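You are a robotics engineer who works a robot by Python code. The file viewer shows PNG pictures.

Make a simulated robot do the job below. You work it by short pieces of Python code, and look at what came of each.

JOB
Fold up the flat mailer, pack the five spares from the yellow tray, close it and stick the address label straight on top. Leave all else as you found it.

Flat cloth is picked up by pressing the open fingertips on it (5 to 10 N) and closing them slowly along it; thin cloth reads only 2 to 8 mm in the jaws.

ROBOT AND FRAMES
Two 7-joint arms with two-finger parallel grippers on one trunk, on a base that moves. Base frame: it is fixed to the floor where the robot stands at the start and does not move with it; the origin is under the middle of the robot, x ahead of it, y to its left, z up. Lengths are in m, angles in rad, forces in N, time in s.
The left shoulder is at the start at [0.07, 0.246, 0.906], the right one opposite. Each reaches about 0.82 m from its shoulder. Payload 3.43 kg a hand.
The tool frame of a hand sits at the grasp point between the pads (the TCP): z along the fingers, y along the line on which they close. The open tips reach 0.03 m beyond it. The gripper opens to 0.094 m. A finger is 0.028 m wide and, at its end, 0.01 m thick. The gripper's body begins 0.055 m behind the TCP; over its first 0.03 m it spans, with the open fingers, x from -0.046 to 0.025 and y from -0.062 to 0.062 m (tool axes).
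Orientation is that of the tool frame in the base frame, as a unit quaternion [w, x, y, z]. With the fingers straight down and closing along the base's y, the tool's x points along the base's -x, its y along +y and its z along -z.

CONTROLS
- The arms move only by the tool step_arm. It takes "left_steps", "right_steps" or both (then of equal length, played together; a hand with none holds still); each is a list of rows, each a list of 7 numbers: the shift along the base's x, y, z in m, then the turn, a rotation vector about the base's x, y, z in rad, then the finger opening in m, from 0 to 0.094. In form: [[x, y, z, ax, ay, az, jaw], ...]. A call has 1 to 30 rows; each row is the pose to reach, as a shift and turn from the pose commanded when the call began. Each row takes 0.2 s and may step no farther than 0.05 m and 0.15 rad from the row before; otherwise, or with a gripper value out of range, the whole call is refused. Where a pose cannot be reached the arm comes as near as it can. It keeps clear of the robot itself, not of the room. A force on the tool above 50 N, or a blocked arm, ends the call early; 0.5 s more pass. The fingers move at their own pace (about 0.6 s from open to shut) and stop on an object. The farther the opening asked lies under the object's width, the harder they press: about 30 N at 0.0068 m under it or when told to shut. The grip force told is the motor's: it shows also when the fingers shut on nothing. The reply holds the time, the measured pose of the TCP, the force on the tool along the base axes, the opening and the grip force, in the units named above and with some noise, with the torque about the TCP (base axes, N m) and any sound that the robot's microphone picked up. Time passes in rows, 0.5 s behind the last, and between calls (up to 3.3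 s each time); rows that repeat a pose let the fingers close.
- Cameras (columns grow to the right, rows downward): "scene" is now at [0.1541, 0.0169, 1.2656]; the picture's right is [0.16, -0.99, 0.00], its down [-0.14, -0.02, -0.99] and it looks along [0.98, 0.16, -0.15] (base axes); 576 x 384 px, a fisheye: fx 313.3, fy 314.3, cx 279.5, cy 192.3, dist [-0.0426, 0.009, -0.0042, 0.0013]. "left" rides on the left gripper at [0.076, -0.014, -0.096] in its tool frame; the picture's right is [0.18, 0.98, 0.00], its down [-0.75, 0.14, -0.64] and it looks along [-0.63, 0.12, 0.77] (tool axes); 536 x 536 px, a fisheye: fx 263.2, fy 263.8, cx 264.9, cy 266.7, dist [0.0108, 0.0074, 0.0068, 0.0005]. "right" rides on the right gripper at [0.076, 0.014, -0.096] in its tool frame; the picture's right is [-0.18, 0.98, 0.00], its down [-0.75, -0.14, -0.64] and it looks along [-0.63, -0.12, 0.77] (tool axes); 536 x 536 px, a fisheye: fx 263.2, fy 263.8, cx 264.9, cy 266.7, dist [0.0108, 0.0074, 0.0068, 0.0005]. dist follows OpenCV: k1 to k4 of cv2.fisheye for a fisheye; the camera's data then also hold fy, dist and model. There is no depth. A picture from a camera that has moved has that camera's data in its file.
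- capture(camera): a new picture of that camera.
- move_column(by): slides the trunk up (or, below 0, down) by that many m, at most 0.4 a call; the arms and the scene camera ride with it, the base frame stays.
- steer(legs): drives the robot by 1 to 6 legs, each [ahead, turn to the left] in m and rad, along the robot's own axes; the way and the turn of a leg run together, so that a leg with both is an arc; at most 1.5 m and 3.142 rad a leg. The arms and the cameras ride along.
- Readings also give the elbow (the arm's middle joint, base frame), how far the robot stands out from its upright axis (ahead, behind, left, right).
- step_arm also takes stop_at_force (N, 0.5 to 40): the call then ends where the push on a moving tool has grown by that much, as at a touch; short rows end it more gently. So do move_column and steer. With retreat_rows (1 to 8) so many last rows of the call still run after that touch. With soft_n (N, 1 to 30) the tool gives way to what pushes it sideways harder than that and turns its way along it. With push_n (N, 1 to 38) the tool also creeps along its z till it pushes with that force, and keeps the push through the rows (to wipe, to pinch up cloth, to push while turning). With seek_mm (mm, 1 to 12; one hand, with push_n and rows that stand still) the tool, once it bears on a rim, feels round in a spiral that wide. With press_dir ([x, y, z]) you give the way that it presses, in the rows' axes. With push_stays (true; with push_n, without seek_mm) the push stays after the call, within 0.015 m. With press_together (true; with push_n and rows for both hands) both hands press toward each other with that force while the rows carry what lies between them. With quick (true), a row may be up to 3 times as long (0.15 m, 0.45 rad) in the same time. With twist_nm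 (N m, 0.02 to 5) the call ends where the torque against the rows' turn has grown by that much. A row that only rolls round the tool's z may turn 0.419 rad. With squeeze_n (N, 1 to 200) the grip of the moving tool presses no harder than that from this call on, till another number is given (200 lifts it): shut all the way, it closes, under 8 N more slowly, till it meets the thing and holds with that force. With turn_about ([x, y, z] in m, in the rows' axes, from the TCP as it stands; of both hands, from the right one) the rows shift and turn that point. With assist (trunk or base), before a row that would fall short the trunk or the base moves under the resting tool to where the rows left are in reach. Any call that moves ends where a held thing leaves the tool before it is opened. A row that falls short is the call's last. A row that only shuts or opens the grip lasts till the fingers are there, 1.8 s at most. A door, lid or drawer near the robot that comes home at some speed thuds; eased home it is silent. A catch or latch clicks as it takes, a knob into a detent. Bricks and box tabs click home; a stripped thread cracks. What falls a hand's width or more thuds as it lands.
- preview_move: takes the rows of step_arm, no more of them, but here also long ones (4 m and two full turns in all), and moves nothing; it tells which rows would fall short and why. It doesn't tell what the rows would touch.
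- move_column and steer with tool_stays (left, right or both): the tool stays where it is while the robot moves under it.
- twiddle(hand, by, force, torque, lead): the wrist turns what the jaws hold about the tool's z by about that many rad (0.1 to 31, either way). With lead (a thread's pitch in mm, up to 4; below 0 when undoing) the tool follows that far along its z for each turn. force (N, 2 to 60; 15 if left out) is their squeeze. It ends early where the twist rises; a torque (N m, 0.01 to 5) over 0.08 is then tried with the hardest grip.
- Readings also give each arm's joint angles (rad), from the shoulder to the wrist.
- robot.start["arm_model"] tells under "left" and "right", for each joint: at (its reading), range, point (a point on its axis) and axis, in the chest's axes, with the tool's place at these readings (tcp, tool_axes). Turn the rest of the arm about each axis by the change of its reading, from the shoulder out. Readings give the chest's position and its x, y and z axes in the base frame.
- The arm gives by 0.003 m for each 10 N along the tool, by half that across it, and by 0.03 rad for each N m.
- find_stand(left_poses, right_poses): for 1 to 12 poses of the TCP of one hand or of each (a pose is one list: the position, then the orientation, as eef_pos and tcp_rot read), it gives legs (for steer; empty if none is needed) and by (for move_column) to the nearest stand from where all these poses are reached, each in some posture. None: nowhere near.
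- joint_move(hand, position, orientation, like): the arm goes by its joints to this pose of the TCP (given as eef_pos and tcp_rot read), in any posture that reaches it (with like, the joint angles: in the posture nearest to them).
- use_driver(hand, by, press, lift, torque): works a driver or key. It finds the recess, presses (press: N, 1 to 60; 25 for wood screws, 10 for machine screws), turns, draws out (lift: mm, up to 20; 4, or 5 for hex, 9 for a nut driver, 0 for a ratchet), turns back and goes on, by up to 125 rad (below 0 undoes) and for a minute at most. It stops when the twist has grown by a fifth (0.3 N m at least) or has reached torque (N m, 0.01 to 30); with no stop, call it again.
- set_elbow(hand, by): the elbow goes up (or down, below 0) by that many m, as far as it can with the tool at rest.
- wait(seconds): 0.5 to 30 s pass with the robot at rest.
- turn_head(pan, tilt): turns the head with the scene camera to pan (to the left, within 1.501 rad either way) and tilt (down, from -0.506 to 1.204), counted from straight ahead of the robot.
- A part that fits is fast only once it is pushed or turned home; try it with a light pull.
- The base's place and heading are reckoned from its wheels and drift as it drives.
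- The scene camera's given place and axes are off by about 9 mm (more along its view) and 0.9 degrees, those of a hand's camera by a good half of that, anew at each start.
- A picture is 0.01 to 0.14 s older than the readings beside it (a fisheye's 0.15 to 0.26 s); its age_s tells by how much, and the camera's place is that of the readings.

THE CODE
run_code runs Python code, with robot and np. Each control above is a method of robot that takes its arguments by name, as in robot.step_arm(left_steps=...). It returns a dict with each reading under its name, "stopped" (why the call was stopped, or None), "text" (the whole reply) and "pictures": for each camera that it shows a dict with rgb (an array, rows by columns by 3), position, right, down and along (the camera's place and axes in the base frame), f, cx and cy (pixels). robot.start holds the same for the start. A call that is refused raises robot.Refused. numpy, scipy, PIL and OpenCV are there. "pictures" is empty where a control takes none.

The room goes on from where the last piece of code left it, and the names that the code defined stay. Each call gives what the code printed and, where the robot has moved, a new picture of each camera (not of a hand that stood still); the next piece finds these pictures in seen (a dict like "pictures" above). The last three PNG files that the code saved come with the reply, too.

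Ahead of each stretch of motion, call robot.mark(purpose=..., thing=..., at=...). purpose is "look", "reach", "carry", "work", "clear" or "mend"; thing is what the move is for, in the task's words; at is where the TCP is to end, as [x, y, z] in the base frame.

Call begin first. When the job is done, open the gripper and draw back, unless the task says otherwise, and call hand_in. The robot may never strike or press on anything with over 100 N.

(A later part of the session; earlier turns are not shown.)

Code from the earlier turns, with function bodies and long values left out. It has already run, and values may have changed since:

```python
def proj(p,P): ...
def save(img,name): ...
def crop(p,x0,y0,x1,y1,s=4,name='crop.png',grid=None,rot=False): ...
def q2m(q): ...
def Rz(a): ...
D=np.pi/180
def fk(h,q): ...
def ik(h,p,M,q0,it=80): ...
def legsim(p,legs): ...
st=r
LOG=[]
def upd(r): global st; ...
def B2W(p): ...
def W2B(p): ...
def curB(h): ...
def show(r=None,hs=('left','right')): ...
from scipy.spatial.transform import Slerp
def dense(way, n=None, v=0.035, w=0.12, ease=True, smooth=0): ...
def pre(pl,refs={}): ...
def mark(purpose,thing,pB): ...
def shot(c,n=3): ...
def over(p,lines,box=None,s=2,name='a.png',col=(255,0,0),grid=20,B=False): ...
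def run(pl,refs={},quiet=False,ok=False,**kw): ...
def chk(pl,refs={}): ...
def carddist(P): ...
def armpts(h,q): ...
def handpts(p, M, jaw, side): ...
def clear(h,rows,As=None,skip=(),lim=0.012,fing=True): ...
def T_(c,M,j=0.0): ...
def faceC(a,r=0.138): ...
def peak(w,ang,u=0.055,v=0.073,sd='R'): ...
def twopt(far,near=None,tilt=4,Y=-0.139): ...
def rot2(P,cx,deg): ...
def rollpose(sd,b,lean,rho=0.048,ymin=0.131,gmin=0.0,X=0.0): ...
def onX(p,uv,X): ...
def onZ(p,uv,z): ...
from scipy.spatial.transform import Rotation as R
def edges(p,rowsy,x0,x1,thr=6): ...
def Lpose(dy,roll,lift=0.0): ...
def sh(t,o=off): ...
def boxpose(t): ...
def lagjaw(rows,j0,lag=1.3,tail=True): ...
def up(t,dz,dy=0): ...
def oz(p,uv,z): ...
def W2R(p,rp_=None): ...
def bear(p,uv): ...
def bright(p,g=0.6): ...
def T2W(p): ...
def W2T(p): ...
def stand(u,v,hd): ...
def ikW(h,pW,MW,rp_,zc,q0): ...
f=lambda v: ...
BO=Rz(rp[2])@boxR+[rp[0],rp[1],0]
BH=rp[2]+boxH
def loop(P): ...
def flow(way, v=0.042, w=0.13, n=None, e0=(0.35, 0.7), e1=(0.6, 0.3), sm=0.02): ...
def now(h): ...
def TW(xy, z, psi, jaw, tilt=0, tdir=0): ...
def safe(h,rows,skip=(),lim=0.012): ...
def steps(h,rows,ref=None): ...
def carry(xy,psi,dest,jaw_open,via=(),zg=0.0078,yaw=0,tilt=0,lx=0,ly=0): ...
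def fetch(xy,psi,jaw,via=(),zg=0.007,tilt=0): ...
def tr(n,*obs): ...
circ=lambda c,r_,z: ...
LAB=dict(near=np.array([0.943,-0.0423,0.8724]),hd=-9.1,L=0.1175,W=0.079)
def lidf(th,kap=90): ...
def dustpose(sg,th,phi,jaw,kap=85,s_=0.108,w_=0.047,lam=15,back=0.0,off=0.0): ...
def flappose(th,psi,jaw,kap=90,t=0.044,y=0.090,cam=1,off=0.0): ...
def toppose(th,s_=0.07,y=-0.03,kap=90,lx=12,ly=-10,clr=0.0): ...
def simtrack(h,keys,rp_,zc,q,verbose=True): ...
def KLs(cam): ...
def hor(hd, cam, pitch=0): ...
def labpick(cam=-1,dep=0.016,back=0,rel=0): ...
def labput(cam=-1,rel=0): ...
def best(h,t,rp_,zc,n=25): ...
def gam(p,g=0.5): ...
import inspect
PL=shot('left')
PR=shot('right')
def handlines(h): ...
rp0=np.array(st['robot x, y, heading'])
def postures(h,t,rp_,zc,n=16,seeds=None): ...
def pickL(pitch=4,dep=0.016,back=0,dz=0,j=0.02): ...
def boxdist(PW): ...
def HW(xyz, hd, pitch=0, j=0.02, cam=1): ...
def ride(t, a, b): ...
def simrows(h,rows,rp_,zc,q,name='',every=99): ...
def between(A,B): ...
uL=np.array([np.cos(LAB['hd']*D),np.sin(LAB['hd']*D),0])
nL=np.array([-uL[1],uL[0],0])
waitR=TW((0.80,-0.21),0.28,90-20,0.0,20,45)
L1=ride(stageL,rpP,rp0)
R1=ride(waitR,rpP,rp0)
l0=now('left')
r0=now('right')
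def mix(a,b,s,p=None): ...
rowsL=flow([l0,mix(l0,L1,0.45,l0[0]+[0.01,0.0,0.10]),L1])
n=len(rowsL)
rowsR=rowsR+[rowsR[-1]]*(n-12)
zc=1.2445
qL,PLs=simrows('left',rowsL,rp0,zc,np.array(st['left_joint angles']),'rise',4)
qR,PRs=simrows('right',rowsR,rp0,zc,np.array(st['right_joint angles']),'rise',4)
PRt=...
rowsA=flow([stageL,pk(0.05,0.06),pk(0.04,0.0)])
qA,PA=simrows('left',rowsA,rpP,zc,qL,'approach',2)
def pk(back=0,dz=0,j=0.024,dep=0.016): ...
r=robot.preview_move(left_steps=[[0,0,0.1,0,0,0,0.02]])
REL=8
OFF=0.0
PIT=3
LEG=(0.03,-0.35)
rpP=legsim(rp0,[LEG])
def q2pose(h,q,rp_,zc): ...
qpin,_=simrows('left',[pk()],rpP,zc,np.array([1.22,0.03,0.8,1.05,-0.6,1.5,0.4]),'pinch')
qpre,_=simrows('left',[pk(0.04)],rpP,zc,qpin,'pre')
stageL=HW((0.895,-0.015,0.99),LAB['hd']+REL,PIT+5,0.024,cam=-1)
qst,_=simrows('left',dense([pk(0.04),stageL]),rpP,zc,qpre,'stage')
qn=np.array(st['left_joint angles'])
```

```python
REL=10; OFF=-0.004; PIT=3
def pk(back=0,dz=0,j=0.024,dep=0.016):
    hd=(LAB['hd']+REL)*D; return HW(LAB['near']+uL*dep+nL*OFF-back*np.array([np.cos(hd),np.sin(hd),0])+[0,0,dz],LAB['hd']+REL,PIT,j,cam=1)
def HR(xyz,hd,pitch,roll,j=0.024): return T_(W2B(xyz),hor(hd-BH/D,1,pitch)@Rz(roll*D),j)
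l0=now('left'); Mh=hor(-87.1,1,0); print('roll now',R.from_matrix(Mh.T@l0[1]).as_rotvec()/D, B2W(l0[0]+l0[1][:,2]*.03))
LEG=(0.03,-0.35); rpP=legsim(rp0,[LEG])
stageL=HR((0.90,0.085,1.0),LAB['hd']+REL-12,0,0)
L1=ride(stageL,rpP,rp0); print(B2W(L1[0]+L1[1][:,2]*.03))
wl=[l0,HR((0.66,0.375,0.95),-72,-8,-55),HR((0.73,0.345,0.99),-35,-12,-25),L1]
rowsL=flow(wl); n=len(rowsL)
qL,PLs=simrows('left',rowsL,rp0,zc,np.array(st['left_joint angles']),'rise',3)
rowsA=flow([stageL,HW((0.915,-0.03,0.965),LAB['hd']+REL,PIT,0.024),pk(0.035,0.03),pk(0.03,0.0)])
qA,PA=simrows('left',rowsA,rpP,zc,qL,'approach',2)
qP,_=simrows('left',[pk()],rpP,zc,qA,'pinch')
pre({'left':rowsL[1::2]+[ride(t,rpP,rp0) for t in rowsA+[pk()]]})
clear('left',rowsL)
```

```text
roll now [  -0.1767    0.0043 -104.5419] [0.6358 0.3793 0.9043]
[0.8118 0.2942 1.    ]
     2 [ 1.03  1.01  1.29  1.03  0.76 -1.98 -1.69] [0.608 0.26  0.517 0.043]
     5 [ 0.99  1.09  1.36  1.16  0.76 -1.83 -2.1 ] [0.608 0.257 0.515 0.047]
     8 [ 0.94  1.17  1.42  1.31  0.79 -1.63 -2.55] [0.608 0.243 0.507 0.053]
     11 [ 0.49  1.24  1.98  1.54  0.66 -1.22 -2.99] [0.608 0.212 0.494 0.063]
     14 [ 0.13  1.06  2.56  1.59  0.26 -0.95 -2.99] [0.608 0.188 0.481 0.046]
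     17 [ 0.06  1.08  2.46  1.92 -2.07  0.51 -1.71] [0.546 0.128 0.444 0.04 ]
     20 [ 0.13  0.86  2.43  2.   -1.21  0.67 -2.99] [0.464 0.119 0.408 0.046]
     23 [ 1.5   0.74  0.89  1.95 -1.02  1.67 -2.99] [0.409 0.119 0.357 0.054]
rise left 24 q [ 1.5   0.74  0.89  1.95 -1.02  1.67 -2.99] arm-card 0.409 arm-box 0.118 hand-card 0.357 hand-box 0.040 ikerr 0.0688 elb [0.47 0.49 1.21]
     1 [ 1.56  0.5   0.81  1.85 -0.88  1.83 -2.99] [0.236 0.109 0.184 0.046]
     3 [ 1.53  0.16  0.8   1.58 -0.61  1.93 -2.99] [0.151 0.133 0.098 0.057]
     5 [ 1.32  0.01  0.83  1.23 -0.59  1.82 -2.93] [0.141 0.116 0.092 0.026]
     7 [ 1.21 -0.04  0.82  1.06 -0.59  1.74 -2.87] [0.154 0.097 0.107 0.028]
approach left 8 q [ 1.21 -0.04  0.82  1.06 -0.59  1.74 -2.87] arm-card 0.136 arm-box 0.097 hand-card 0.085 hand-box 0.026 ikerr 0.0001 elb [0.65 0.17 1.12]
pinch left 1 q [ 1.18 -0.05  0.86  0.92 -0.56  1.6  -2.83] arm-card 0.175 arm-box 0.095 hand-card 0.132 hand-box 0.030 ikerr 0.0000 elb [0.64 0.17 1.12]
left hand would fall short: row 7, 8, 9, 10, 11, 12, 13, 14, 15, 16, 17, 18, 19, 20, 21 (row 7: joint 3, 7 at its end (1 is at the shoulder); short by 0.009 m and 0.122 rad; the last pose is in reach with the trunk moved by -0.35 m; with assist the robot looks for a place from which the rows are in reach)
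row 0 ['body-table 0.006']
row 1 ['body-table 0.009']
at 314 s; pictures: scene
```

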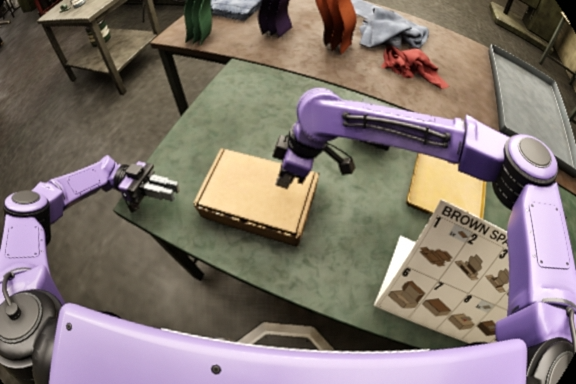

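```python
REL=8; OFF=0.0; PIT=3
def pk(back=0,dz=0,j=0.024,dep=0.016):
    hd=(LAB['hd']+REL)*D; return HW(LAB['near']+uL*dep+nL*OFF-back*np.array([np.cos(hd),np.sin(hd),0])+[0,0,dz],LAB['hd']+REL,PIT,j,cam=-1)
def HR(xyz,hd,pitch,roll,j=0.024): return T_(W2B(xyz),hor(hd-BH/D,1,pitch)@Rz(roll*D),j)
def with_j3(h,t,rp_,zc,q,j3):
    A=Rz(rp_[2]); c=np.array([rp_[0],rp_[1],zc])
    for k in range(40):
        q=q.copy(); q[2]+=np.clip(j3-q[2],-.1,.1); q,e=ik(h,A.T@(B2W(t[0])-c),A.T@Rz(BH)@t[1],q,100)
    return q
for j3 in (0.9,1.1,1.3,1.5):
    q=with_j3('left',pk(0.03),rpP,zc,qpre,j3); simrows('left',[pk(0.03)],rpP,zc,q,'pre')
stageL=HW((0.915,-0.02,1.0),LAB['hd']+REL-3,PIT+10,0.024,cam=-1)
qst=with_j3('left',stageL,rpP,zc,qpre,1.2); simrows('left',[stageL],rpP,zc,qst,'stage')
L1=HR((0.79,0.275,1.05),-52,12,-140)
rowsL=flow([l0,mix(l0,L1,0.4,l0[0]+[0.03,-0.02,0.085]),L1]); qL,PLs=simrows('left',rowsL,rp0,zc,np.array(st['left_joint angles']),'rise',3)
for s in np.linspace(0,1,11):
    q=qL+(qst-qL)*s; t=q2pose('left',q,rpP,zc); hp=handpts(*t,'left')[0]
    print('%.1f'%s,q.round(2),'tcp',B2W(t[0]).round(3),'z',t[1][:,2].round(2),'x',t[1][:,0].round(2),'lowest %.3f'%hp[:,2].min())
```

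```text
pre left 1 q [ 1.18  0.03  0.9   1.11 -0.7   1.71  0.24] arm-card 0.162 arm-box 0.085 hand-card 0.113 hand-box 0.067 ikerr 0.0002 elb [0.65 0.19 1.12]
pre left 1 q [ 1.07  0.11  1.1   1.11 -0.86  1.67  0.15] arm-card 0.162 arm-box 0.078 hand-card 0.113 hand-box 0.067 ikerr 0.0001 elb [0.64 0.21 1.09]
pre left 1 q [ 0.96  0.15  1.3   1.11 -1.01  1.61  0.07] arm-card 0.162 arm-box 0.069 hand-card 0.113 hand-box 0.067 ikerr 0.0001 elb [0.63 0.23 1.07]
pre left 1 q [ 0.83  0.17  1.5   1.11 -1.15  1.53  0.02] arm-card 0.162 arm-box 0.062 hand-card 0.113 hand-box 0.067 ikerr 0.0001 elb [0.61 0.23 1.05]
stage left 1 q [ 1.4   0.44  1.2   1.75 -0.59  1.71 -0.14] arm-card 0.158 arm-box 0.186 hand-card 0.106 hand-box 0.092 ikerr 0.0002 elb [0.68 0.3  1.19]
     2 [ 1.18  1.14  1.22  1.28  0.68 -1.72 -1.34] [0.608 0.258 0.507 0.064]
     5 [ 1.36  1.26  1.21  1.61  0.52 -1.13 -1.22] [0.608 0.239 0.471 0.095]
     8 [ 1.51  1.19  1.2   1.77  0.39 -0.6  -1.07] [0.608 0.237 0.433 0.116]
rise left 10 q [ 1.54  1.18  1.19  1.78  0.38 -0.54 -1.05] arm-card 0.603 arm-box 0.234 hand-card 0.429 hand-box 0.044 ikerr 0.0000 elb [0.37 0.55 1.23]
0.0 [ 1.54  1.18  1.19  1.78  0.38 -0.54 -1.05] tcp [0.864 0.102 1.056] z [ 0.34 -0.92 -0.21] x [-0.76 -0.14 -0.63] lowest 0.205
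0.1 [ 1.52  1.1   1.19  1.78  0.28 -0.31 -0.96] tcp [0.879 0.084 1.032] z [ 0.42 -0.86 -0.31] x [-0.81 -0.2  -0.55] lowest 0.186
0.2 [ 1.51  1.03  1.19  1.78  0.19 -0.09 -0.86] tcp [0.892 0.068 1.012] z [ 0.5  -0.78 -0.38] x [-0.82 -0.28 -0.49] lowest 0.172
0.3 [ 1.5   0.96  1.19  1.77  0.09  0.14 -0.77] tcp [0.903 0.054 0.997] z [ 0.58 -0.69 -0.43] x [-0.8  -0.39 -0.46] lowest 0.160
0.4 [ 1.48  0.88  1.19  1.77 -0.01  0.36 -0.68] tcp [0.912 0.042 0.987] z [ 0.66 -0.59 -0.46] x [-0.75 -0.5  -0.43] lowest 0.151
0.5 [ 1.47  0.81  1.19  1.77 -0.1   0.59 -0.59] tcp [0.918 0.03  0.982] z [ 0.74 -0.5  -0.46] x [-0.67 -0.62 -0.41] lowest 0.146
0.6 [ 1.45  0.73  1.19  1.76 -0.2   0.81 -0.5 ] tcp [0.92  0.02  0.982] z [ 0.81 -0.4  -0.43] x [-0.56 -0.73 -0.38] lowest 0.145
0.7 [ 1.44  0.66  1.2   1.76 -0.3   1.04 -0.41] tcp [0.918 0.009 0.986] z [ 0.87 -0.3  -0.39] x [-0.44 -0.84 -0.33] lowest 0.145
0.8 [ 1.43  0.59  1.2   1.76 -0.39  1.26 -0.32] tcp [ 0.912 -0.     0.992] z [ 0.92 -0.21 -0.33] x [-0.3  -0.92 -0.26] lowest 0.147
0.9 [ 1.41  0.51  1.2   1.75 -0.49  1.49 -0.23] tcp [ 0.901 -0.009  1.   ] z [ 0.95 -0.12 -0.28] x [-0.16 -0.98 -0.14] lowest 0.152
1.0 [ 1.4   0.44  1.2   1.75 -0.59  1.71 -0.14] tcp [ 0.886 -0.018  1.007] z [ 0.97 -0.03 -0.22] x [-0.03 -1.    0.  ] lowest 0.158
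at 314 s; pictures: none, as the robot has not moved
```

```python
def campic(h,t):
    p0=seen[h] if h in seen else None
    base=PR if h=='right' else PL
    pc,Mc=curB0[h]; Z=Rz(BH)@t[1]@Mc.T
    q=dict(base); q['position']=B2W(t[0])+Z@(base['position']-pc)
    for k in ('right','down','along'): q[k]=Z@base[k]
    return q
curB0={h:(np.array(st[h+'_eef_pos']),q2m(st[h+'_tcp_rot'])) for h in ('left','right')}
r0=now('right')
for xy,z,psi,tl,td in [((0.80,-0.24),0.28,70,20,45),((0.80,-0.24),0.28,70,28,75),((0.82,-0.22),0.26,70,30,85),((0.84,-0.22),0.24,75,30,80)]:
    w=TW(xy,z,psi,0.0,tl,td); R1=ride(w,rpP,rp0)
    rowsR=flow([r0,mix(r0,R1,0.3,r0[0]+[0.02,-0.04,0.065]),R1],n=len(rowsL))
    qR,PRs=simrows('right',rowsR,rp0,zc,np.array(st['right_joint angles']),'rise'); _,PRt=simrows('right',[w],rpP,zc,qR,'turned')
    _,PA=simrows('left',dense([stageL,pk(0.03),pk()]),rpP,zc,qst,'appr')
    print('   between',round(between(PLs,PRs),3),round(between(PA,PRt*len(PA)),3),'label px',proj(campic('right',w),[LAB['near'],LAB['near']+uL*.1175]).round(0).tolist(),steps('right',rowsR))
```

```text
rise right 10 q [ 1.74  0.9   1.48  1.74 -0.98 -1.48 -0.15] arm-card 0.131 arm-box 0.259 hand-card 0.103 hand-box 0.044 ikerr 0.0002 elb [ 0.59 -0.38  1.28]
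turned right 1 q [ 1.74  0.9   1.48  1.74 -0.98 -1.48 -0.15] arm-card 0.216 arm-box 0.548 hand-card 0.103 hand-box 0.360 ikerr 0.0001 elb [ 0.46 -0.47  1.28]
appr left 6 q [ 1.07  0.06  1.11  0.97 -0.81  1.54  0.22] arm-card 0.151 arm-box 0.079 hand-card 0.098 hand-box 0.059 ikerr 0.0000 elb [0.64 0.2  1.09]
   between 0.227 0.116 label px [[259.0, 228.0], [204.0, 240.0]] (np.float64(0.035400031322334505), 0.034092704227433296)
rise right 10 q [ 1.63  0.9   1.57  1.58 -0.72 -1.53 -0.32] arm-card 0.130 arm-box 0.258 hand-card 0.103 hand-box 0.044 ikerr 0.0002 elb [ 0.59 -0.38  1.26]
turned right 1 q [ 1.63  0.9   1.57  1.58 -0.72 -1.53 -0.32] arm-card 0.200 arm-box 0.569 hand-card 0.113 hand-box 0.363 ikerr 0.0002 elb [ 0.46 -0.47  1.26]
appr left 6 q [ 1.07  0.06  1.11  0.97 -0.81  1.54  0.22] arm-card 0.151 arm-box 0.079 hand-card 0.098 hand-box 0.059 ikerr 0.0000 elb [0.64 0.2  1.09]
   between 0.227 0.119 label px [[227.0, 207.0], [173.0, 228.0]] (np.float64(0.036079069643296185), 0.028978000013821854)
rise right 10 q [ 1.57  0.77  1.58  1.4  -0.64 -1.58 -0.36] arm-card 0.130 arm-box 0.257 hand-card 0.115 hand-box 0.043 ikerr 0.0002 elb [ 0.62 -0.35  1.25]
turned right 1 q [ 1.57  0.77  1.58  1.4  -0.64 -1.58 -0.36] arm-card 0.182 arm-box 0.548 hand-card 0.121 hand-box 0.338 ikerr 0.0002 elb [ 0.5  -0.45  1.25]
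appr left 6 q [ 1.07  0.06  1.11  0.97 -0.81  1.54  0.22] arm-card 0.151 arm-box 0.079 hand-card 0.098 hand-box 0.059 ikerr 0.0000 elb [0.64 0.2  1.09]
   between 0.227 0.094 label px [[217.0, 208.0], [160.0, 235.0]] (np.float64(0.033670569391475606), 0.029086414709776662)
rise right 10 q [ 1.52  0.73  1.6   1.34 -0.72 -1.52 -0.5 ] arm-card 0.130 arm-box 0.257 hand-card 0.120 hand-box 0.043 ikerr 0.0002 elb [ 0.62 -0.34  1.23]
turned right 1 q [ 1.52  0.73  1.6   1.34 -0.72 -1.52 -0.5 ] arm-card 0.168 arm-box 0.534 hand-card 0.126 hand-box 0.329 ikerr 0.0002 elb [ 0.5  -0.44  1.23]
appr left 6 q [ 1.07  0.06  1.11  0.97 -0.81  1.54  0.22] arm-card 0.151 arm-box 0.079 hand-card 0.098 hand-box 0.059 ikerr 0.0000 elb [0.64 0.2  1.09]
   between 0.227 0.095 label px [[229.0, 206.0], [165.0, 227.0]] (np.float64(0.03366089533052803), 0.0314343496458381)
at 314 s; pictures: none, as the robot has not moved
```

```python
waitR=TW((0.81,-0.235),0.28,75,0.0,35,85); R1=ride(waitR,rpP,rp0)
rowsR=flow([r0,mix(r0,R1,0.3,r0[0]+[0.02,-0.04,0.065]),R1],n=len(rowsL))
qR,PRs=simrows('right',rowsR,rp0,zc,np.array(st['right_joint angles']),'rise'); simrows('right',[waitR],rpP,zc,qR,'turned')
print(between(PLs,PRs),proj(campic('right',waitR),[LAB['near'],LAB['near']+uL*.1175]).round(0).tolist(),steps('left',rowsL),steps('right',rowsR))
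pl={'left':rowsL,'right':rowsR}; chk(pl)
mark('reach','address label',pk()[0])
run(pl,stop_at_force=None) if False else run(pl)
```

```text
rise right 10 q [ 1.56  0.84  1.64  1.42 -0.56 -1.61 -0.48] arm-card 0.129 arm-box 0.258 hand-card 0.110 hand-box 0.044 ikerr 0.0002 elb [ 0.6  -0.36  1.24]
turned right 1 q [ 1.56  0.84  1.64  1.42 -0.56 -1.61 -0.48] arm-card 0.184 arm-box 0.569 hand-card 0.124 hand-box 0.362 ikerr 0.0000 elb [ 0.48 -0.46  1.24]
0.22729532275815015 [[204.0, 188.0], [147.0, 212.0]] (np.float64(0.032533573714318545), 0.12063387893409583) (np.float64(0.03615020954473303), 0.043199914152609833)
t 316.9 stopped: None
left tcp [0.0595 0.0961 0.2566] tip [0.0785 0.0736 0.2506] z [ 0.632 -0.749 -0.199] y [ 0.395  0.532 -0.749] F [ 0.1 -0.5  0. ] M [-0.01 -0.    0.  ] gap 0.024 0.0
    q [1.504, 1.185, 1.229, 1.775, 0.353, -0.552, -1.021] elb [-0.353  0.331  0.427]
right tcp [ 0.1445 -0.2569  0.3069] tip [ 0.1393 -0.2405  0.2823] z [-0.173  0.546 -0.82 ] y [-0.982 -0.155  0.104] F [ 0.3 -0.4 -0.2] M [-0.    0.01  0.03] gap 0.0 5.9
    q [1.564, 0.841, 1.628, 1.422, -0.557, -1.607, -0.476] elb [-0.083 -0.576  0.446]
  >> left joints allow a turn about the tool's z of: [2.793, -4.538] | right joints allow a turn about the tool's z of: [4.363, -2.793]
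at 317 s; pictures: scene, right, left
```

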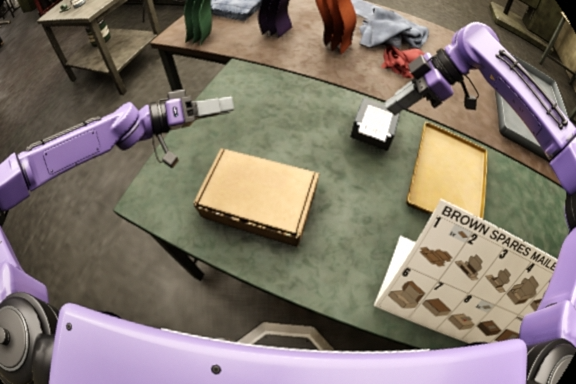

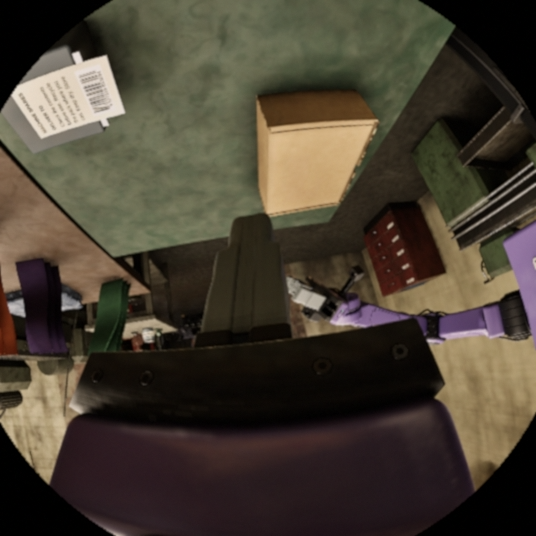

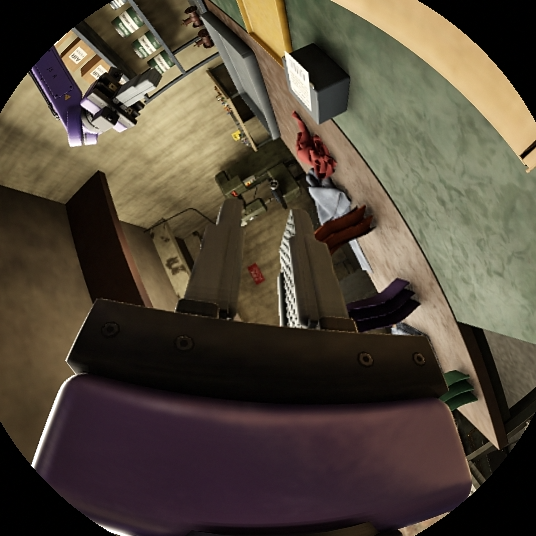

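```python
PS1=shot('scene'); PR1=shot('right'); PL1=shot('left')
mark('reach','address label',pk()[0])
r=upd(robot.steer(legs=[[0.03,-0.35]])); show(r); print(r['robot x, y, heading'],r['chest position'],rpP)
PS2=shot('scene'); PR2=shot('right'); PL2=shot('left')
def lablines(L=None):
    L=L or LAB; u=np.array([np.cos(L['hd']*D),np.sin(L['hd']*D),0]); n_=np.array([-u[1],u[0],0]); c=[L['near']+u*a+n_*b*L['W']/2 for a,b in ((0,1),(0,-1),(L['L'],-1),(L['L'],1))]
    return [(c[i],c[(i+1)%4]) for i in range(4)]
def around(p,P,w): 
    u,v=proj(p,P)[0].astype(int); H_,W_=p['rgb'].shape[:2]; x0=int(np.clip(u-w,0,W_-2*w)); y0=int(np.clip(v-w,0,H_-2*w)); return (x0,y0,x0+2*w,y0+2*w)
cL=LAB['near']+uL*.05
ims=[over(p,lablines(),box=around(p,cL,w),s=480//(2*w),name=None) for p,w in ((PS1,30),(PR1,60),(PL1,40),(PS2,30),(PR2,60),(PL2,40))]
save(np.vstack([np.hstack(ims[:3]),np.hstack(ims[3:])]),'a.png')
```

```text
t 318.9 stopped: None
left tcp [ 0.1601 -0.099   0.2565] tip [ 0.1701 -0.1266  0.2504] z [ 0.332 -0.921 -0.203] y [ 0.553  0.364 -0.75 ] F [-0.2 -0.7 -0.1] M [ 0.02  0.01 -0.02] gap 0.024 0.0
    q [1.515, 1.189, 1.223, 1.778, 0.347, -0.553, -1.011] elb [-0.147  0.266  0.422]
right tcp [ 0.118  -0.4592  0.3059] tip [ 0.1189 -0.4419  0.2813] z [ 0.028  0.574 -0.818] y [-0.975  0.197  0.105] F [ 0.4 -0.8 -0.8] M [-0.02 -0.   -0.01] gap 0.0 6.1
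    q [1.562, 0.838, 1.642, 1.421, -0.557, -1.621, -0.464] elb [-0.204 -0.679  0.443]
[0.2781, 0.0255, -0.19] [0.2799, 0.0224, 1.2414] [ 0.2798  0.0243 -0.184 ]
at 319 s; pictures: scene, right, left, a.png
```

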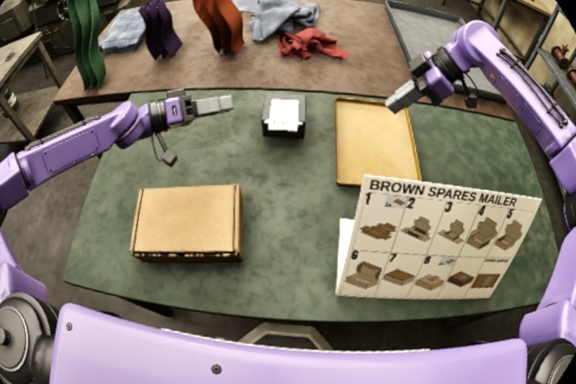

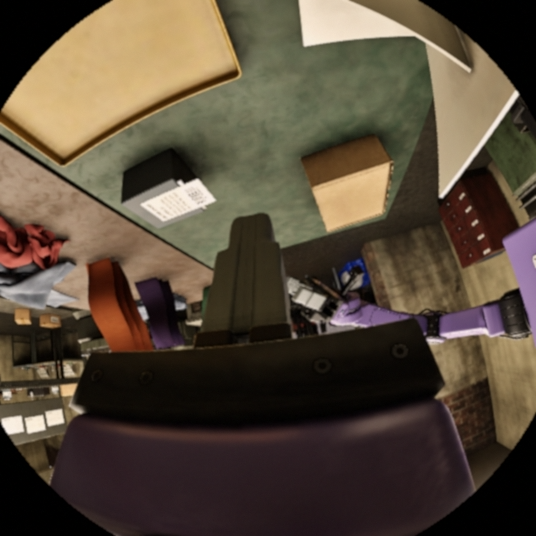

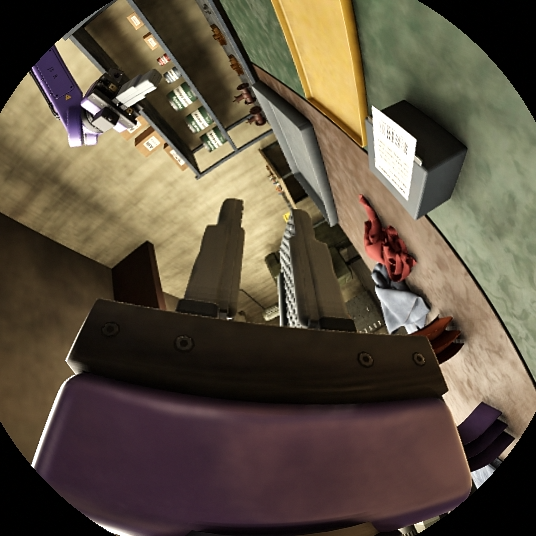

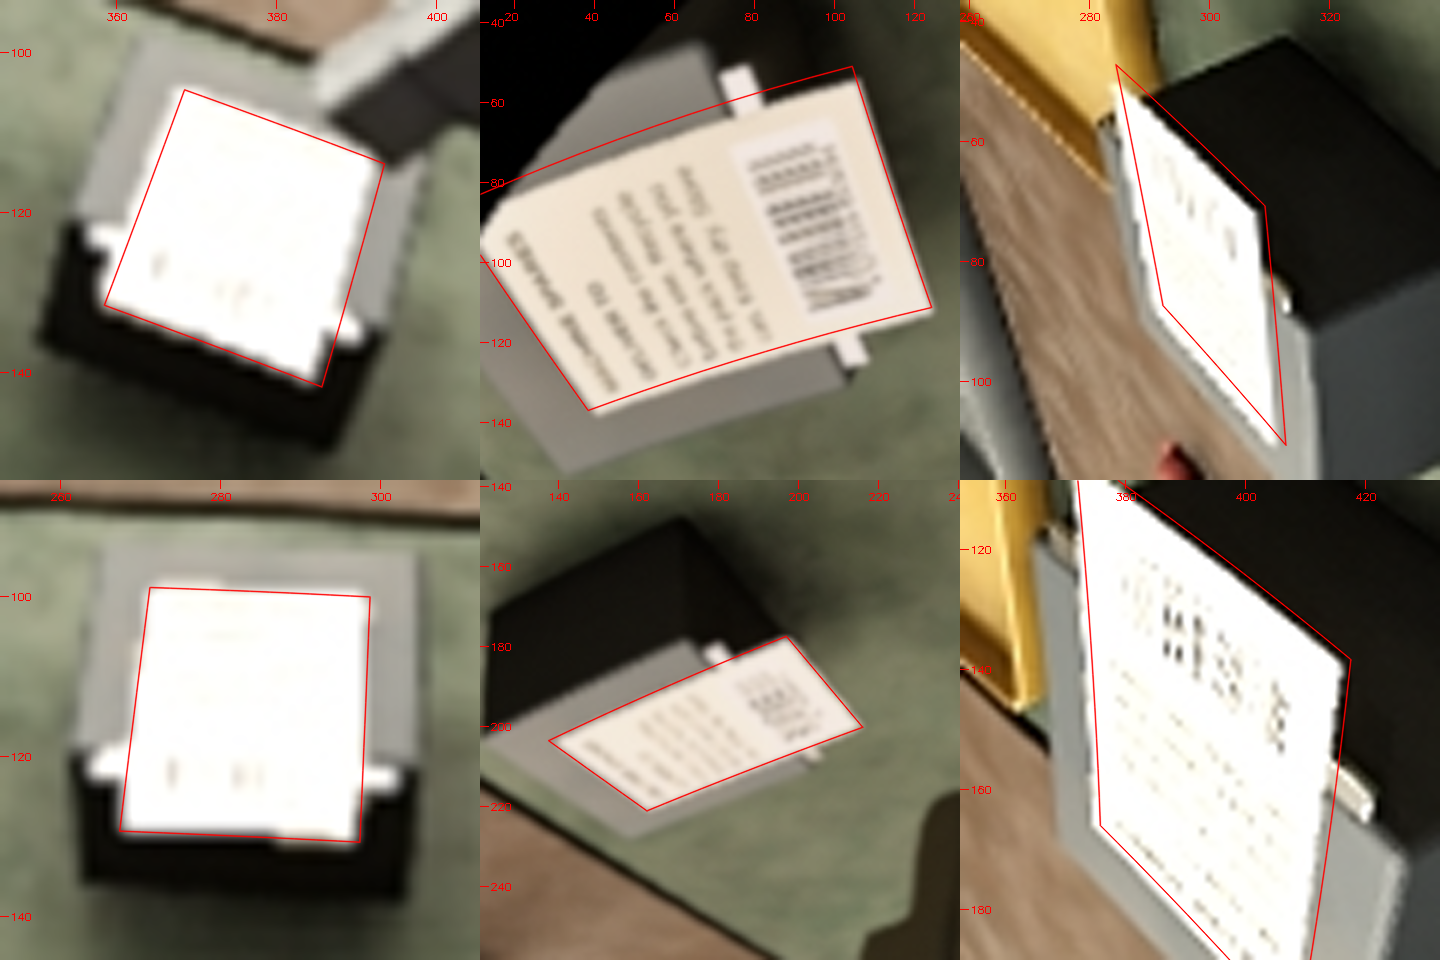

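```python
Pc=shot('scene',10); crop(Pc,370,245,520,305,9,'a.png')
rpP=np.array(st['robot x, y, heading']); zc=st['chest position'][2]
qL=np.array(st['left_joint angles'])
stageL=HW((0.92,-0.03,0.985),LAB['hd']+REL-2,PIT+9,0.024,cam=-1)
qst=with_j3('left',stageL,rpP,zc,qst,1.1); simrows('left',[stageL],rpP,zc,qst,'stage')
for s in np.linspace(0,1,6):
    q=qL+(qst-qL)*s; t=q2pose('left',q,rpP,zc); hp=handpts(*t,'left')[0]
    print('%.1f'%s,q.round(2),'tcp',B2W(t[0]).round(3),'lowest %.3f'%hp[:,2].min(),'box %.3f'%boxdist(hp@Rz(BH).T+BO))
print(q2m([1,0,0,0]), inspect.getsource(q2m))
```

```text
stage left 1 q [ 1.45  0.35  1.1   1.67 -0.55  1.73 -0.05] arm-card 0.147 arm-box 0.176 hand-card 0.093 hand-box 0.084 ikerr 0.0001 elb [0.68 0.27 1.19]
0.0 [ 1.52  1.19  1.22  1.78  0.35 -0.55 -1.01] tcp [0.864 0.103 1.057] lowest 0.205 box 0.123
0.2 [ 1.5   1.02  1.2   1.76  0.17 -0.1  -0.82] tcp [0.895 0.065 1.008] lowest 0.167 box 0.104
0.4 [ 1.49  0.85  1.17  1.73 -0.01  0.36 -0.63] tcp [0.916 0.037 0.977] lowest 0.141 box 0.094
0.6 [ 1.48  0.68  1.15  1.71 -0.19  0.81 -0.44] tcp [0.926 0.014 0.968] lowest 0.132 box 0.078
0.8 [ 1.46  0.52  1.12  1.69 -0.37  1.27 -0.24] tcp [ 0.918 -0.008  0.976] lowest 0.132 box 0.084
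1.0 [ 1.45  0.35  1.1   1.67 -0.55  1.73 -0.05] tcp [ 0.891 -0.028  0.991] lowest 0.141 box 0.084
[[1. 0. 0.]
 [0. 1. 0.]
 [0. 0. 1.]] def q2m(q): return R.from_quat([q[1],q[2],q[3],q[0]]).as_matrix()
at 319 s; pictures: a.png
```

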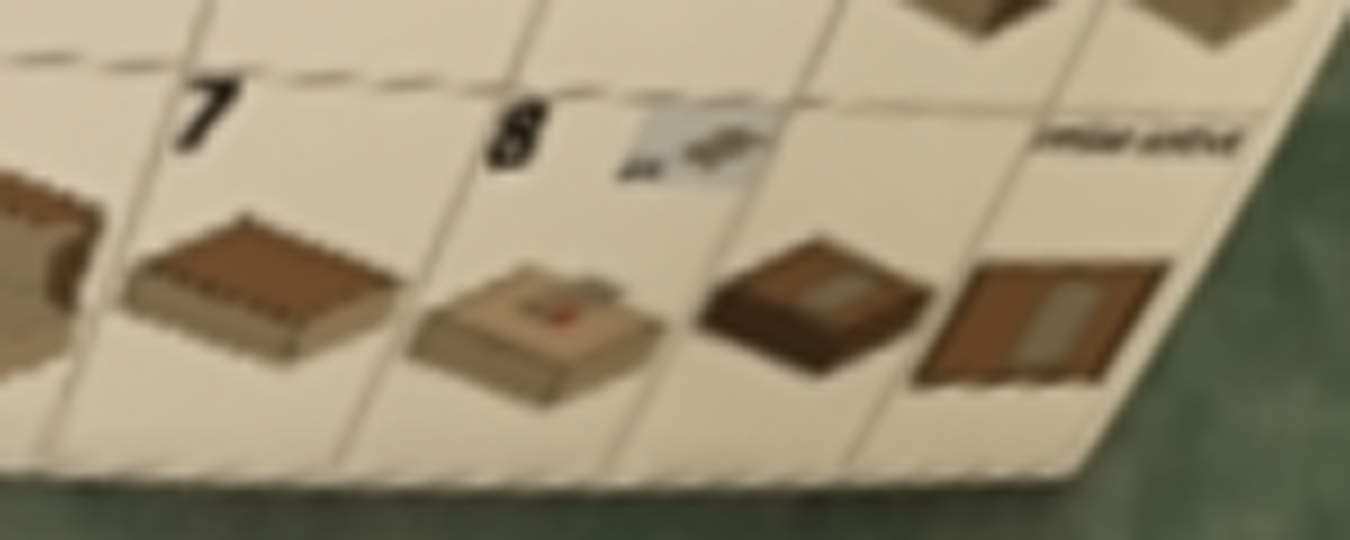

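```python
def m2q(M): x,y,z,w=R.from_matrix(M).as_quat(); return [float(w),float(x),float(y),float(z)]
mark('reach','address label',pk()[0])
r=upd(robot.joint_move(hand='left',position=[float(v) for v in B2W(stageL[0])],orientation=m2q(Rz(BH)@stageL[1]),like=[float(v) for v in qst])); show(r); print(r['chest position'])
```

```text
t 321.8 stopped: None
left tcp [ 0.1937 -0.227   0.1915] tip [ 0.223  -0.2274  0.1852] z [ 0.978 -0.013 -0.21 ] y [-0.21   0.004 -0.978] F [ 0.2  0.5 -0.4] M [ 0.07  0.01 -0.02] gap 0.024 0.1
    q [1.438, 0.361, 1.114, 1.676, -0.557, 1.724, -0.063] elb [-0.029  0.067  0.391]
right tcp [ 0.1177 -0.4588  0.3063] tip [ 0.1186 -0.4416  0.2817] z [ 0.029  0.573 -0.819] y [-0.975  0.198  0.104] F [-0.7 -0.8 -0.4] M [-0.01 -0.02 -0.04] gap 0.0 5.8
    q [1.56, 0.838, 1.642, 1.421, -0.557, -1.62, -0.466] elb [-0.203 -0.68   0.44 ]
[0.2795, 0.0229, 1.2419]
at 322 s; pictures: scene, left
```

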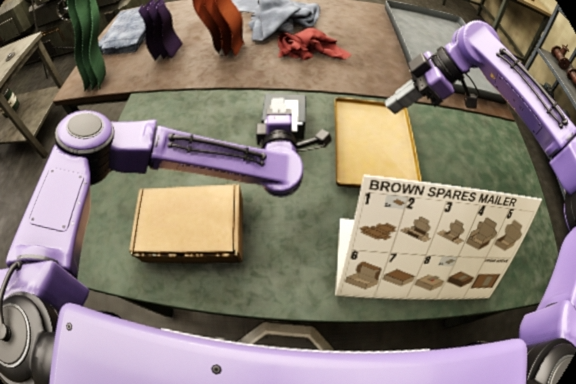

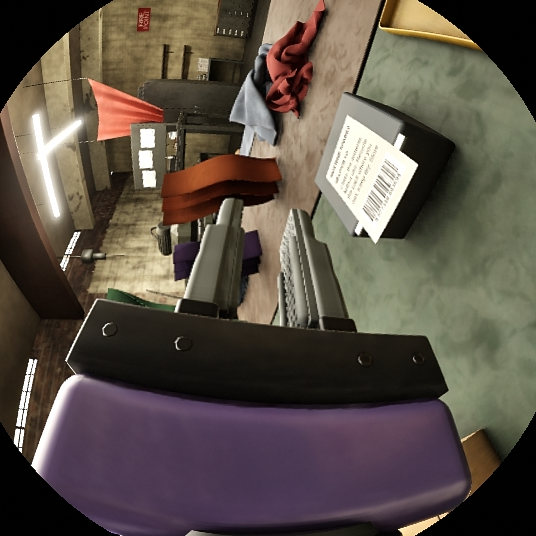

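```python
PL3=shot('left',5)
over(PL3,lablines(),box=(300,80,470,250),s=6,name='a.png',grid=10)
crop(PL2,350,90,480,230,7,'b.png',10)
crop(PR2,110,140,230,240,8,'c.png',10)
```

```text
at 322 s; pictures: a.png, b.png, c.png
```

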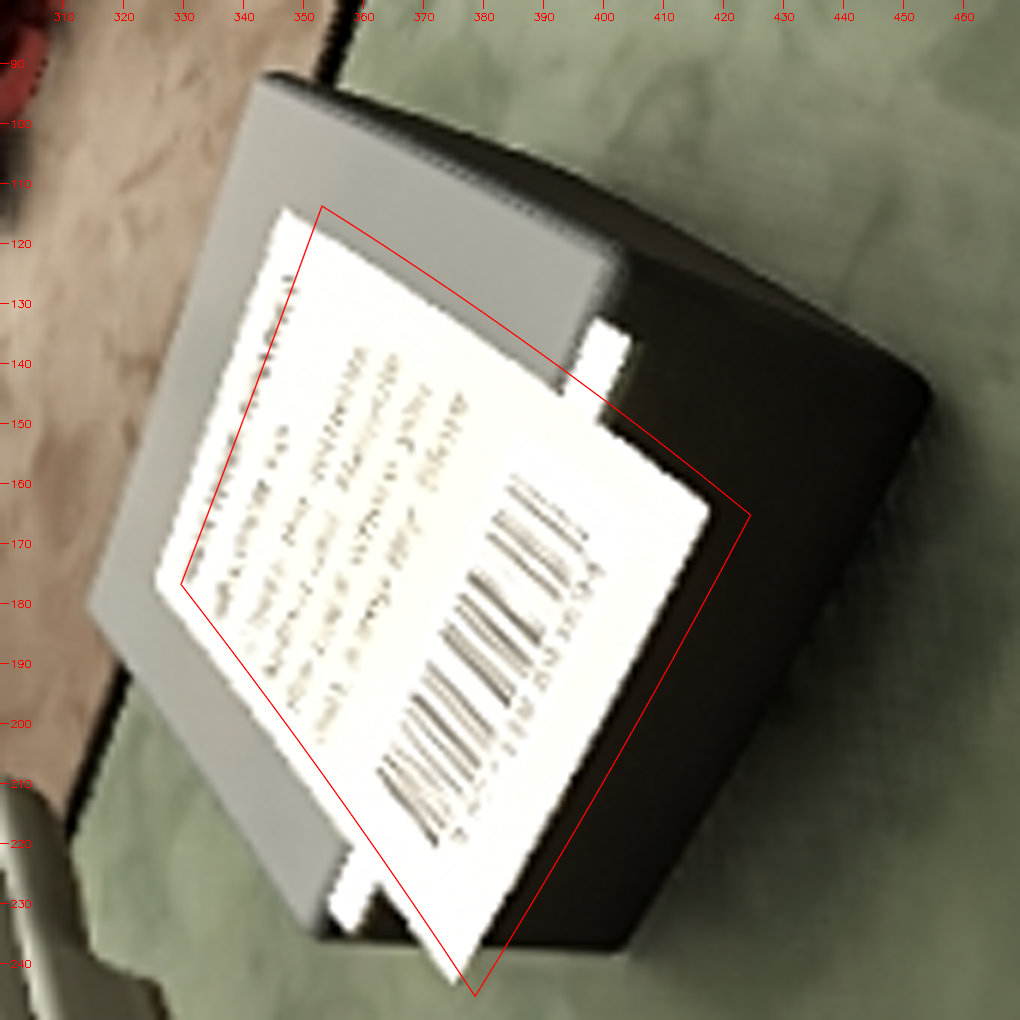

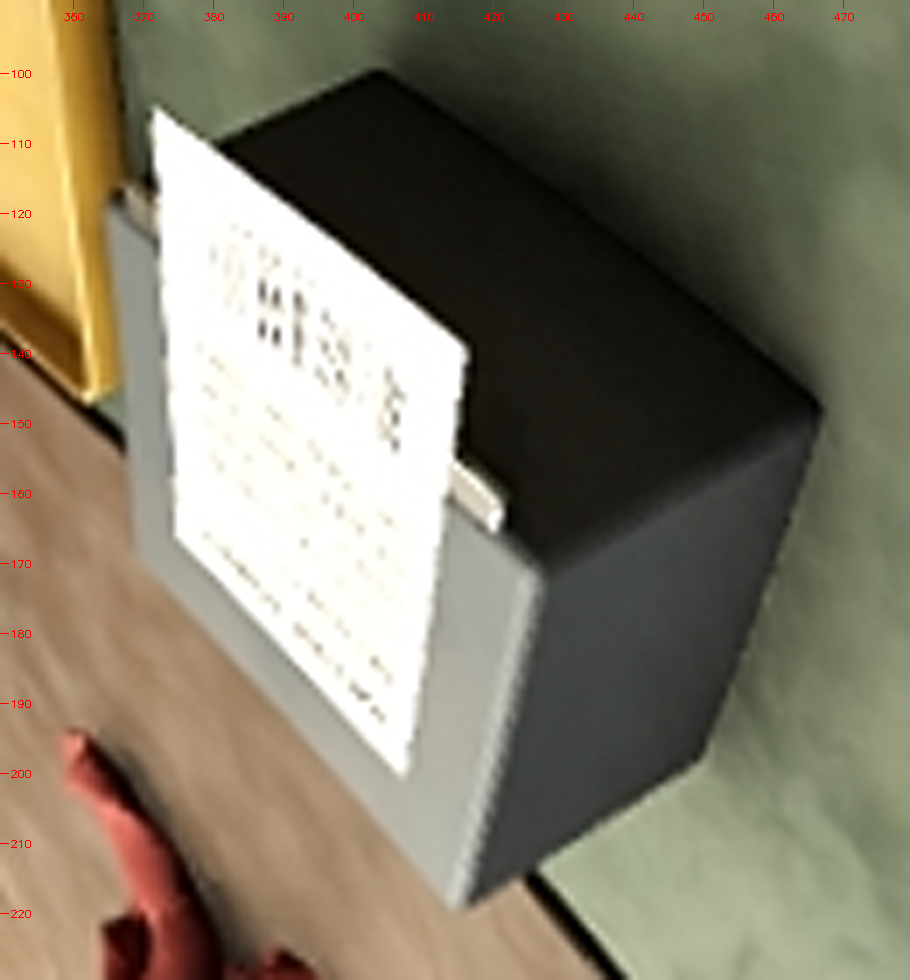

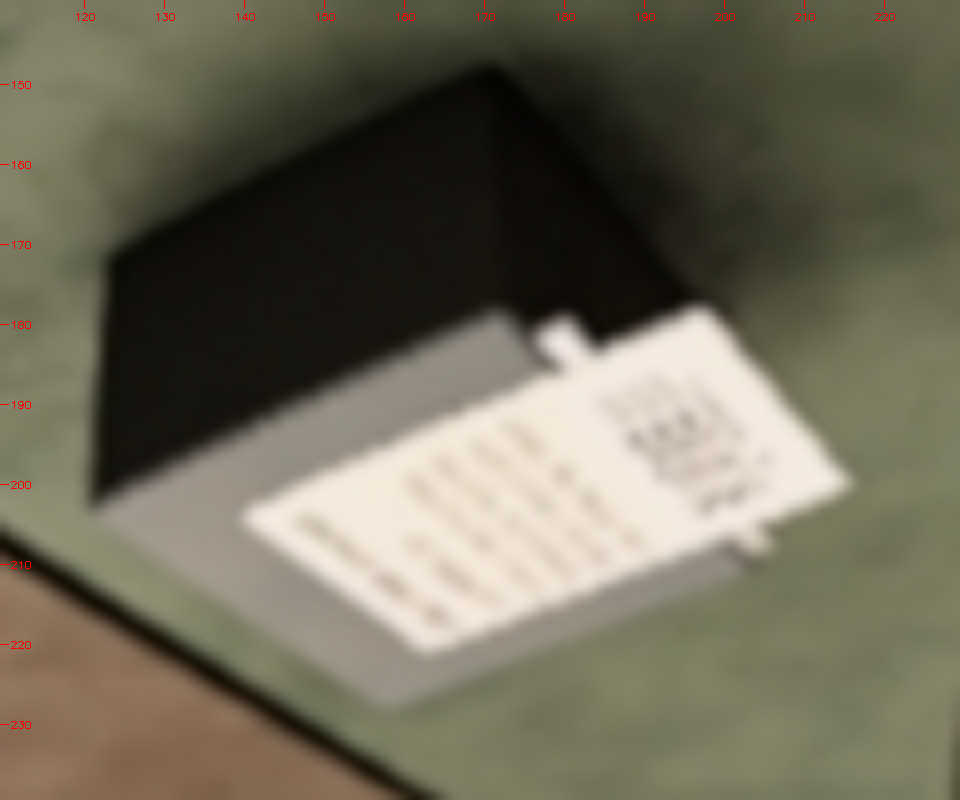

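```python
C3=[(417.6,164.6),(375,243.5),(325,176.3),(346.8,114)]; C2=[(371.5,104.5),(416.3,139.5),(407.3,200.8),(374.5,166)]; CR=[(197.5,177.3),(216,199.8),(162.8,221.5),(139.3,203.8)]
for i,nm in enumerate(['nearR','nearL','farL','farR']):
    tr(nm+' LL ',(PL3,C3[i]),(PL2,C2[i])); tr(nm+' all',(PL3,C3[i]),(PL2,C2[i]),(PR2,CR[i]))
for z in (0.072,0.075):
    c=np.array([oz(PL3,u,z) for u in C3]); print(z,c[:,:2].tolist(),'W',np.linalg.norm(c[0]-c[1]).round(4),np.linalg.norm(c[2]-c[3]).round(4),'L',np.linalg.norm(c[1]-c[2]).round(4),np.linalg.norm(c[0]-c[3]).round(4))
    b=np.array([oz(PL3,u,z-.002) for u in [(404.5,136),(358,235),(398.8,149.7),(362.5,227)]]); print('  bar',((b-c[:2].mean(0))@uL).round(4))
```

```text
nearR LL  [ 0.9383 -0.0798  0.8752] h 0.0746 [[2.4, 1.0], [-0.6, 1.4]]
nearR all [ 0.9379 -0.0804  0.8739] h 0.0733 [[4.3, 0.9], [-0.2, 0.5], [-0.6, 1.5]]
nearL LL  [ 0.9508 -0.0038  0.8746] h 0.0740 [[1.0, 0.4], [-0.4, 0.7]]
nearL all [ 0.9503 -0.0041  0.8737] h 0.0731 [[2.3, 0.6], [-0.0, -0.2], [-0.4, 1.2]]
farL LL  [ 1.0638 -0.0218  0.8771] h 0.0765 [[1.7, 0.5], [-1.0, 1.0]]
farL all [ 1.0638 -0.0222  0.876 ] h 0.0754 [[2.6, 0.3], [-0.6, 0.6], [-0.1, 1.0]]
farR LL  [ 1.0501 -0.0977  0.8784] h 0.0778 [[2.3, 0.7], [-1.0, 1.2]]
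farR all [ 1.0503 -0.0986  0.8767] h 0.0761 [[3.8, 0.3], [-0.5, 0.5], [-0.2, 1.6]]
0.072 [[0.9434, -0.0793], [0.9543, -0.0021], [1.0762, -0.0186], [1.0652, -0.0978]] W 0.078 0.08 L 0.123 0.1232
  bar [0.0291 0.0259 0.0285 0.0257]
0.075 [[0.9406, -0.0797], [0.9512, -0.0039], [1.0707, -0.0202], [1.06, -0.0978]] W 0.0765 0.0783 L 0.1206 0.1208
  bar [0.0286 0.0255 0.0279 0.0252]
at 322 s; pictures: none, as the robot has not moved
```

```python
LAB['near']=np.array([0.945,-0.0415,0.874]); LAB['hd']=-8.8
uL=np.array([np.cos(LAB['hd']*D),np.sin(LAB['hd']*D),0]); nL=np.array([-uL[1],uL[0],0])
rows=flow([now('left'),pk(0.034,0.035,dep=0.018),pk(0.026,0.0,dep=0.018)],v=0.035)
simrows('left',rows,rpP,zc,np.array(st['left_joint angles']),'down'); print(steps('left',rows)); clear('left',rows)
pl={'left':rows}; chk(pl)
mark('reach','address label',pk(dep=0.018)[0]); run(pl)
print('arm-box',boxdist(armpts('left',np.array(st['left_joint angles']))[:20]),st['chest position'],B2W(curB('left')[0]),B2W(rows[-1][0]))
PL4=shot('left',5); PR4=shot('right',5); PS4=shot('scene',3)
over(PL4,lablines(),box=(200,120,340,280),s=6,name='a.png',grid=10)
over(PR4,lablines(),box=(120,120,320,260),s=5,name='b.png',grid=10)
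```

```text
down left 6 q [ 1.14  0.08  1.01  1.09 -0.76  1.67  0.2 ] arm-card 0.144 arm-box 0.083 hand-card 0.092 hand-box 0.067 ikerr 0.0000 elb [0.65 0.2  1.11]
(np.float64(0.030074189401650013), 0.05888116267287929)
t 323.5 stopped: None
left tcp [ 0.2077 -0.2416  0.0759] tip [ 0.2376 -0.2408  0.0744] z [ 0.998  0.027 -0.048] y [-0.048 -0.004 -0.999] F [-0.1  0.8  0.3] M [-0.01  0.01 -0.01] gap 0.024 0.1
    q [1.154, 0.075, 0.977, 1.11, -0.759, 1.698, 0.208] elb [-0.06  -0.008  0.308]
  >> left joints allow a turn about the tool's z of: [3.665, -2.967]
arm-box 0.08383591652477859 [0.2798, 0.0218, 1.2407] [ 0.9053 -0.0441  0.8765] [ 0.9068 -0.0435  0.8756]
at 323 s; pictures: scene, left, a.png, b.png
```

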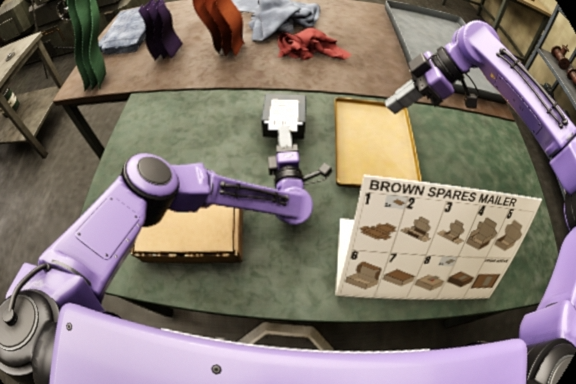

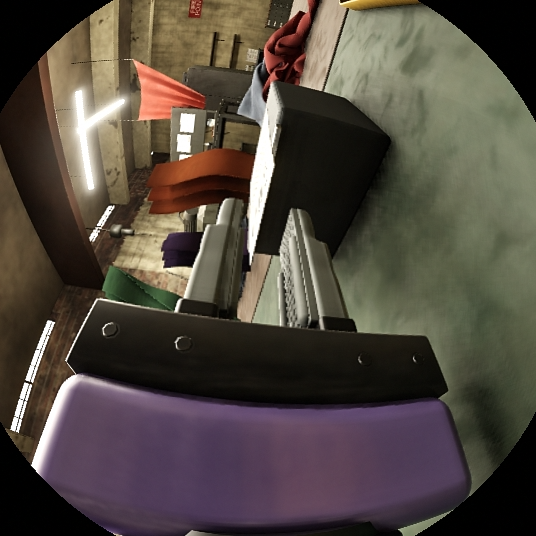

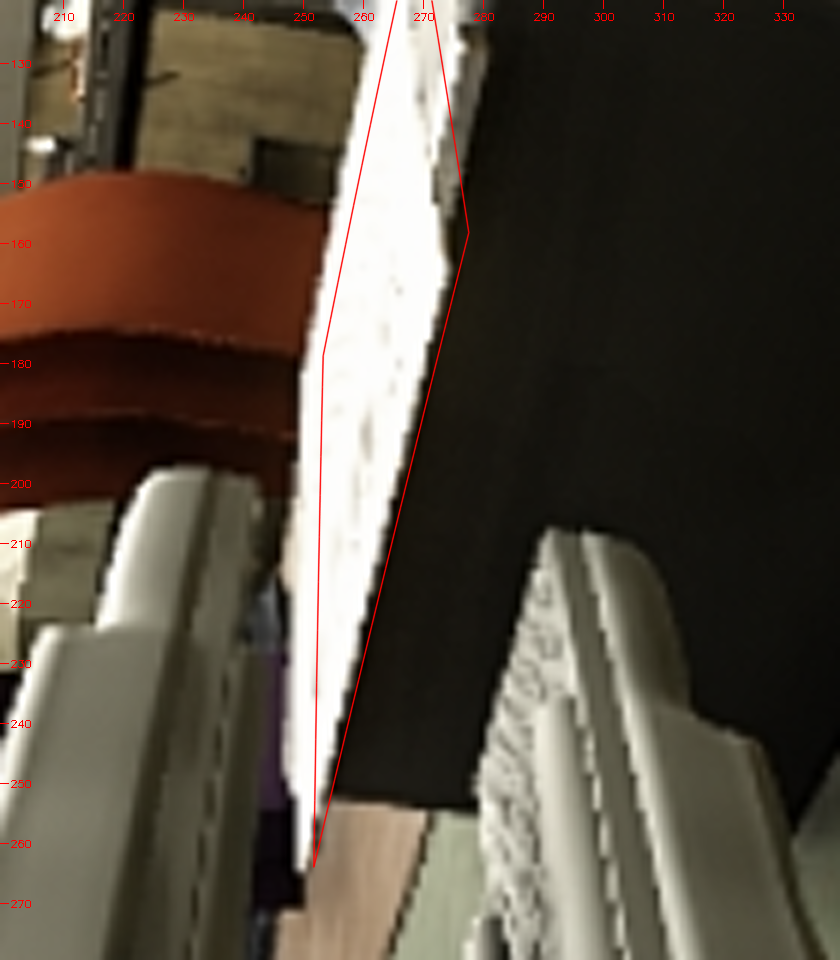

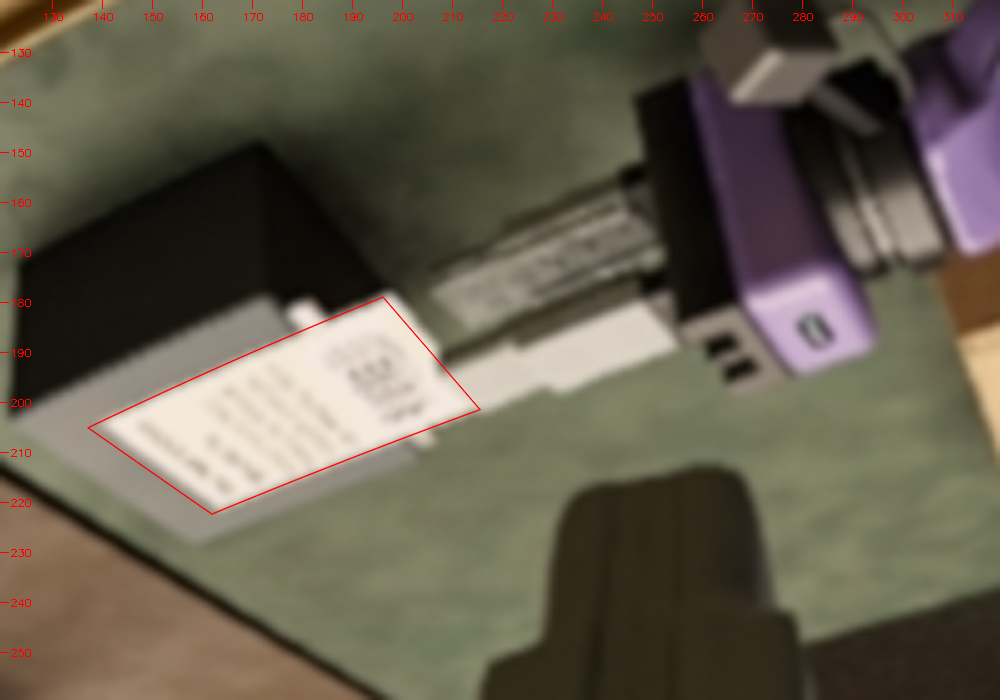

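```python
a=tr('nearR',(PL3,C3[0]),(PL4,(274.3,164))); b=tr('nearL',(PL3,C3[1]),(PL4,(250,265))); c=tr('farL',(PL3,C3[2]),(PL4,(249.8,181)))
pT=np.array(st['left_eef_pos']); MT=q2m(st['left_tcp_rot'])
for x in (a,b,c,(a+b)/2): print((MT.T@(x-pT)).round(4))
L=[]
for y,col in ((0,(0,255,0)),(.012,(255,0,0)),(-.012,(255,0,0))):
    C=[pT+MT@np.array([x,y,z]) for x,z in ((-.014,0),(-.014,.03),(.014,.03),(.014,0))]; L+=[(C[i],C[i+1],col) for i in range(3)]
L+=[(a,b,(0,0,255))]
over(PL4,L,box=(200,140,340,280),s=6,name='a.png',grid=10)
```

```text
nearR [ 0.9403 -0.0783  0.8751] h 0.0745 [[-0.0, 2.0], [-0.0, -2.8]]
nearL [ 0.9505 -0.0031  0.8754] h 0.0748 [[0.2, 1.2], [-0.1, -1.5]]
farL [ 1.0658 -0.0198  0.8776] h 0.0770 [[0.1, 1.5], [-0.1, -1.7]]
[ 0.0337 -0.0003  0.0355]
[-0.0416 -0.0012  0.0446]
[-0.0265 -0.0089  0.1599]
[-0.0039 -0.0007  0.0401]
at 323 s; pictures: a.png
```

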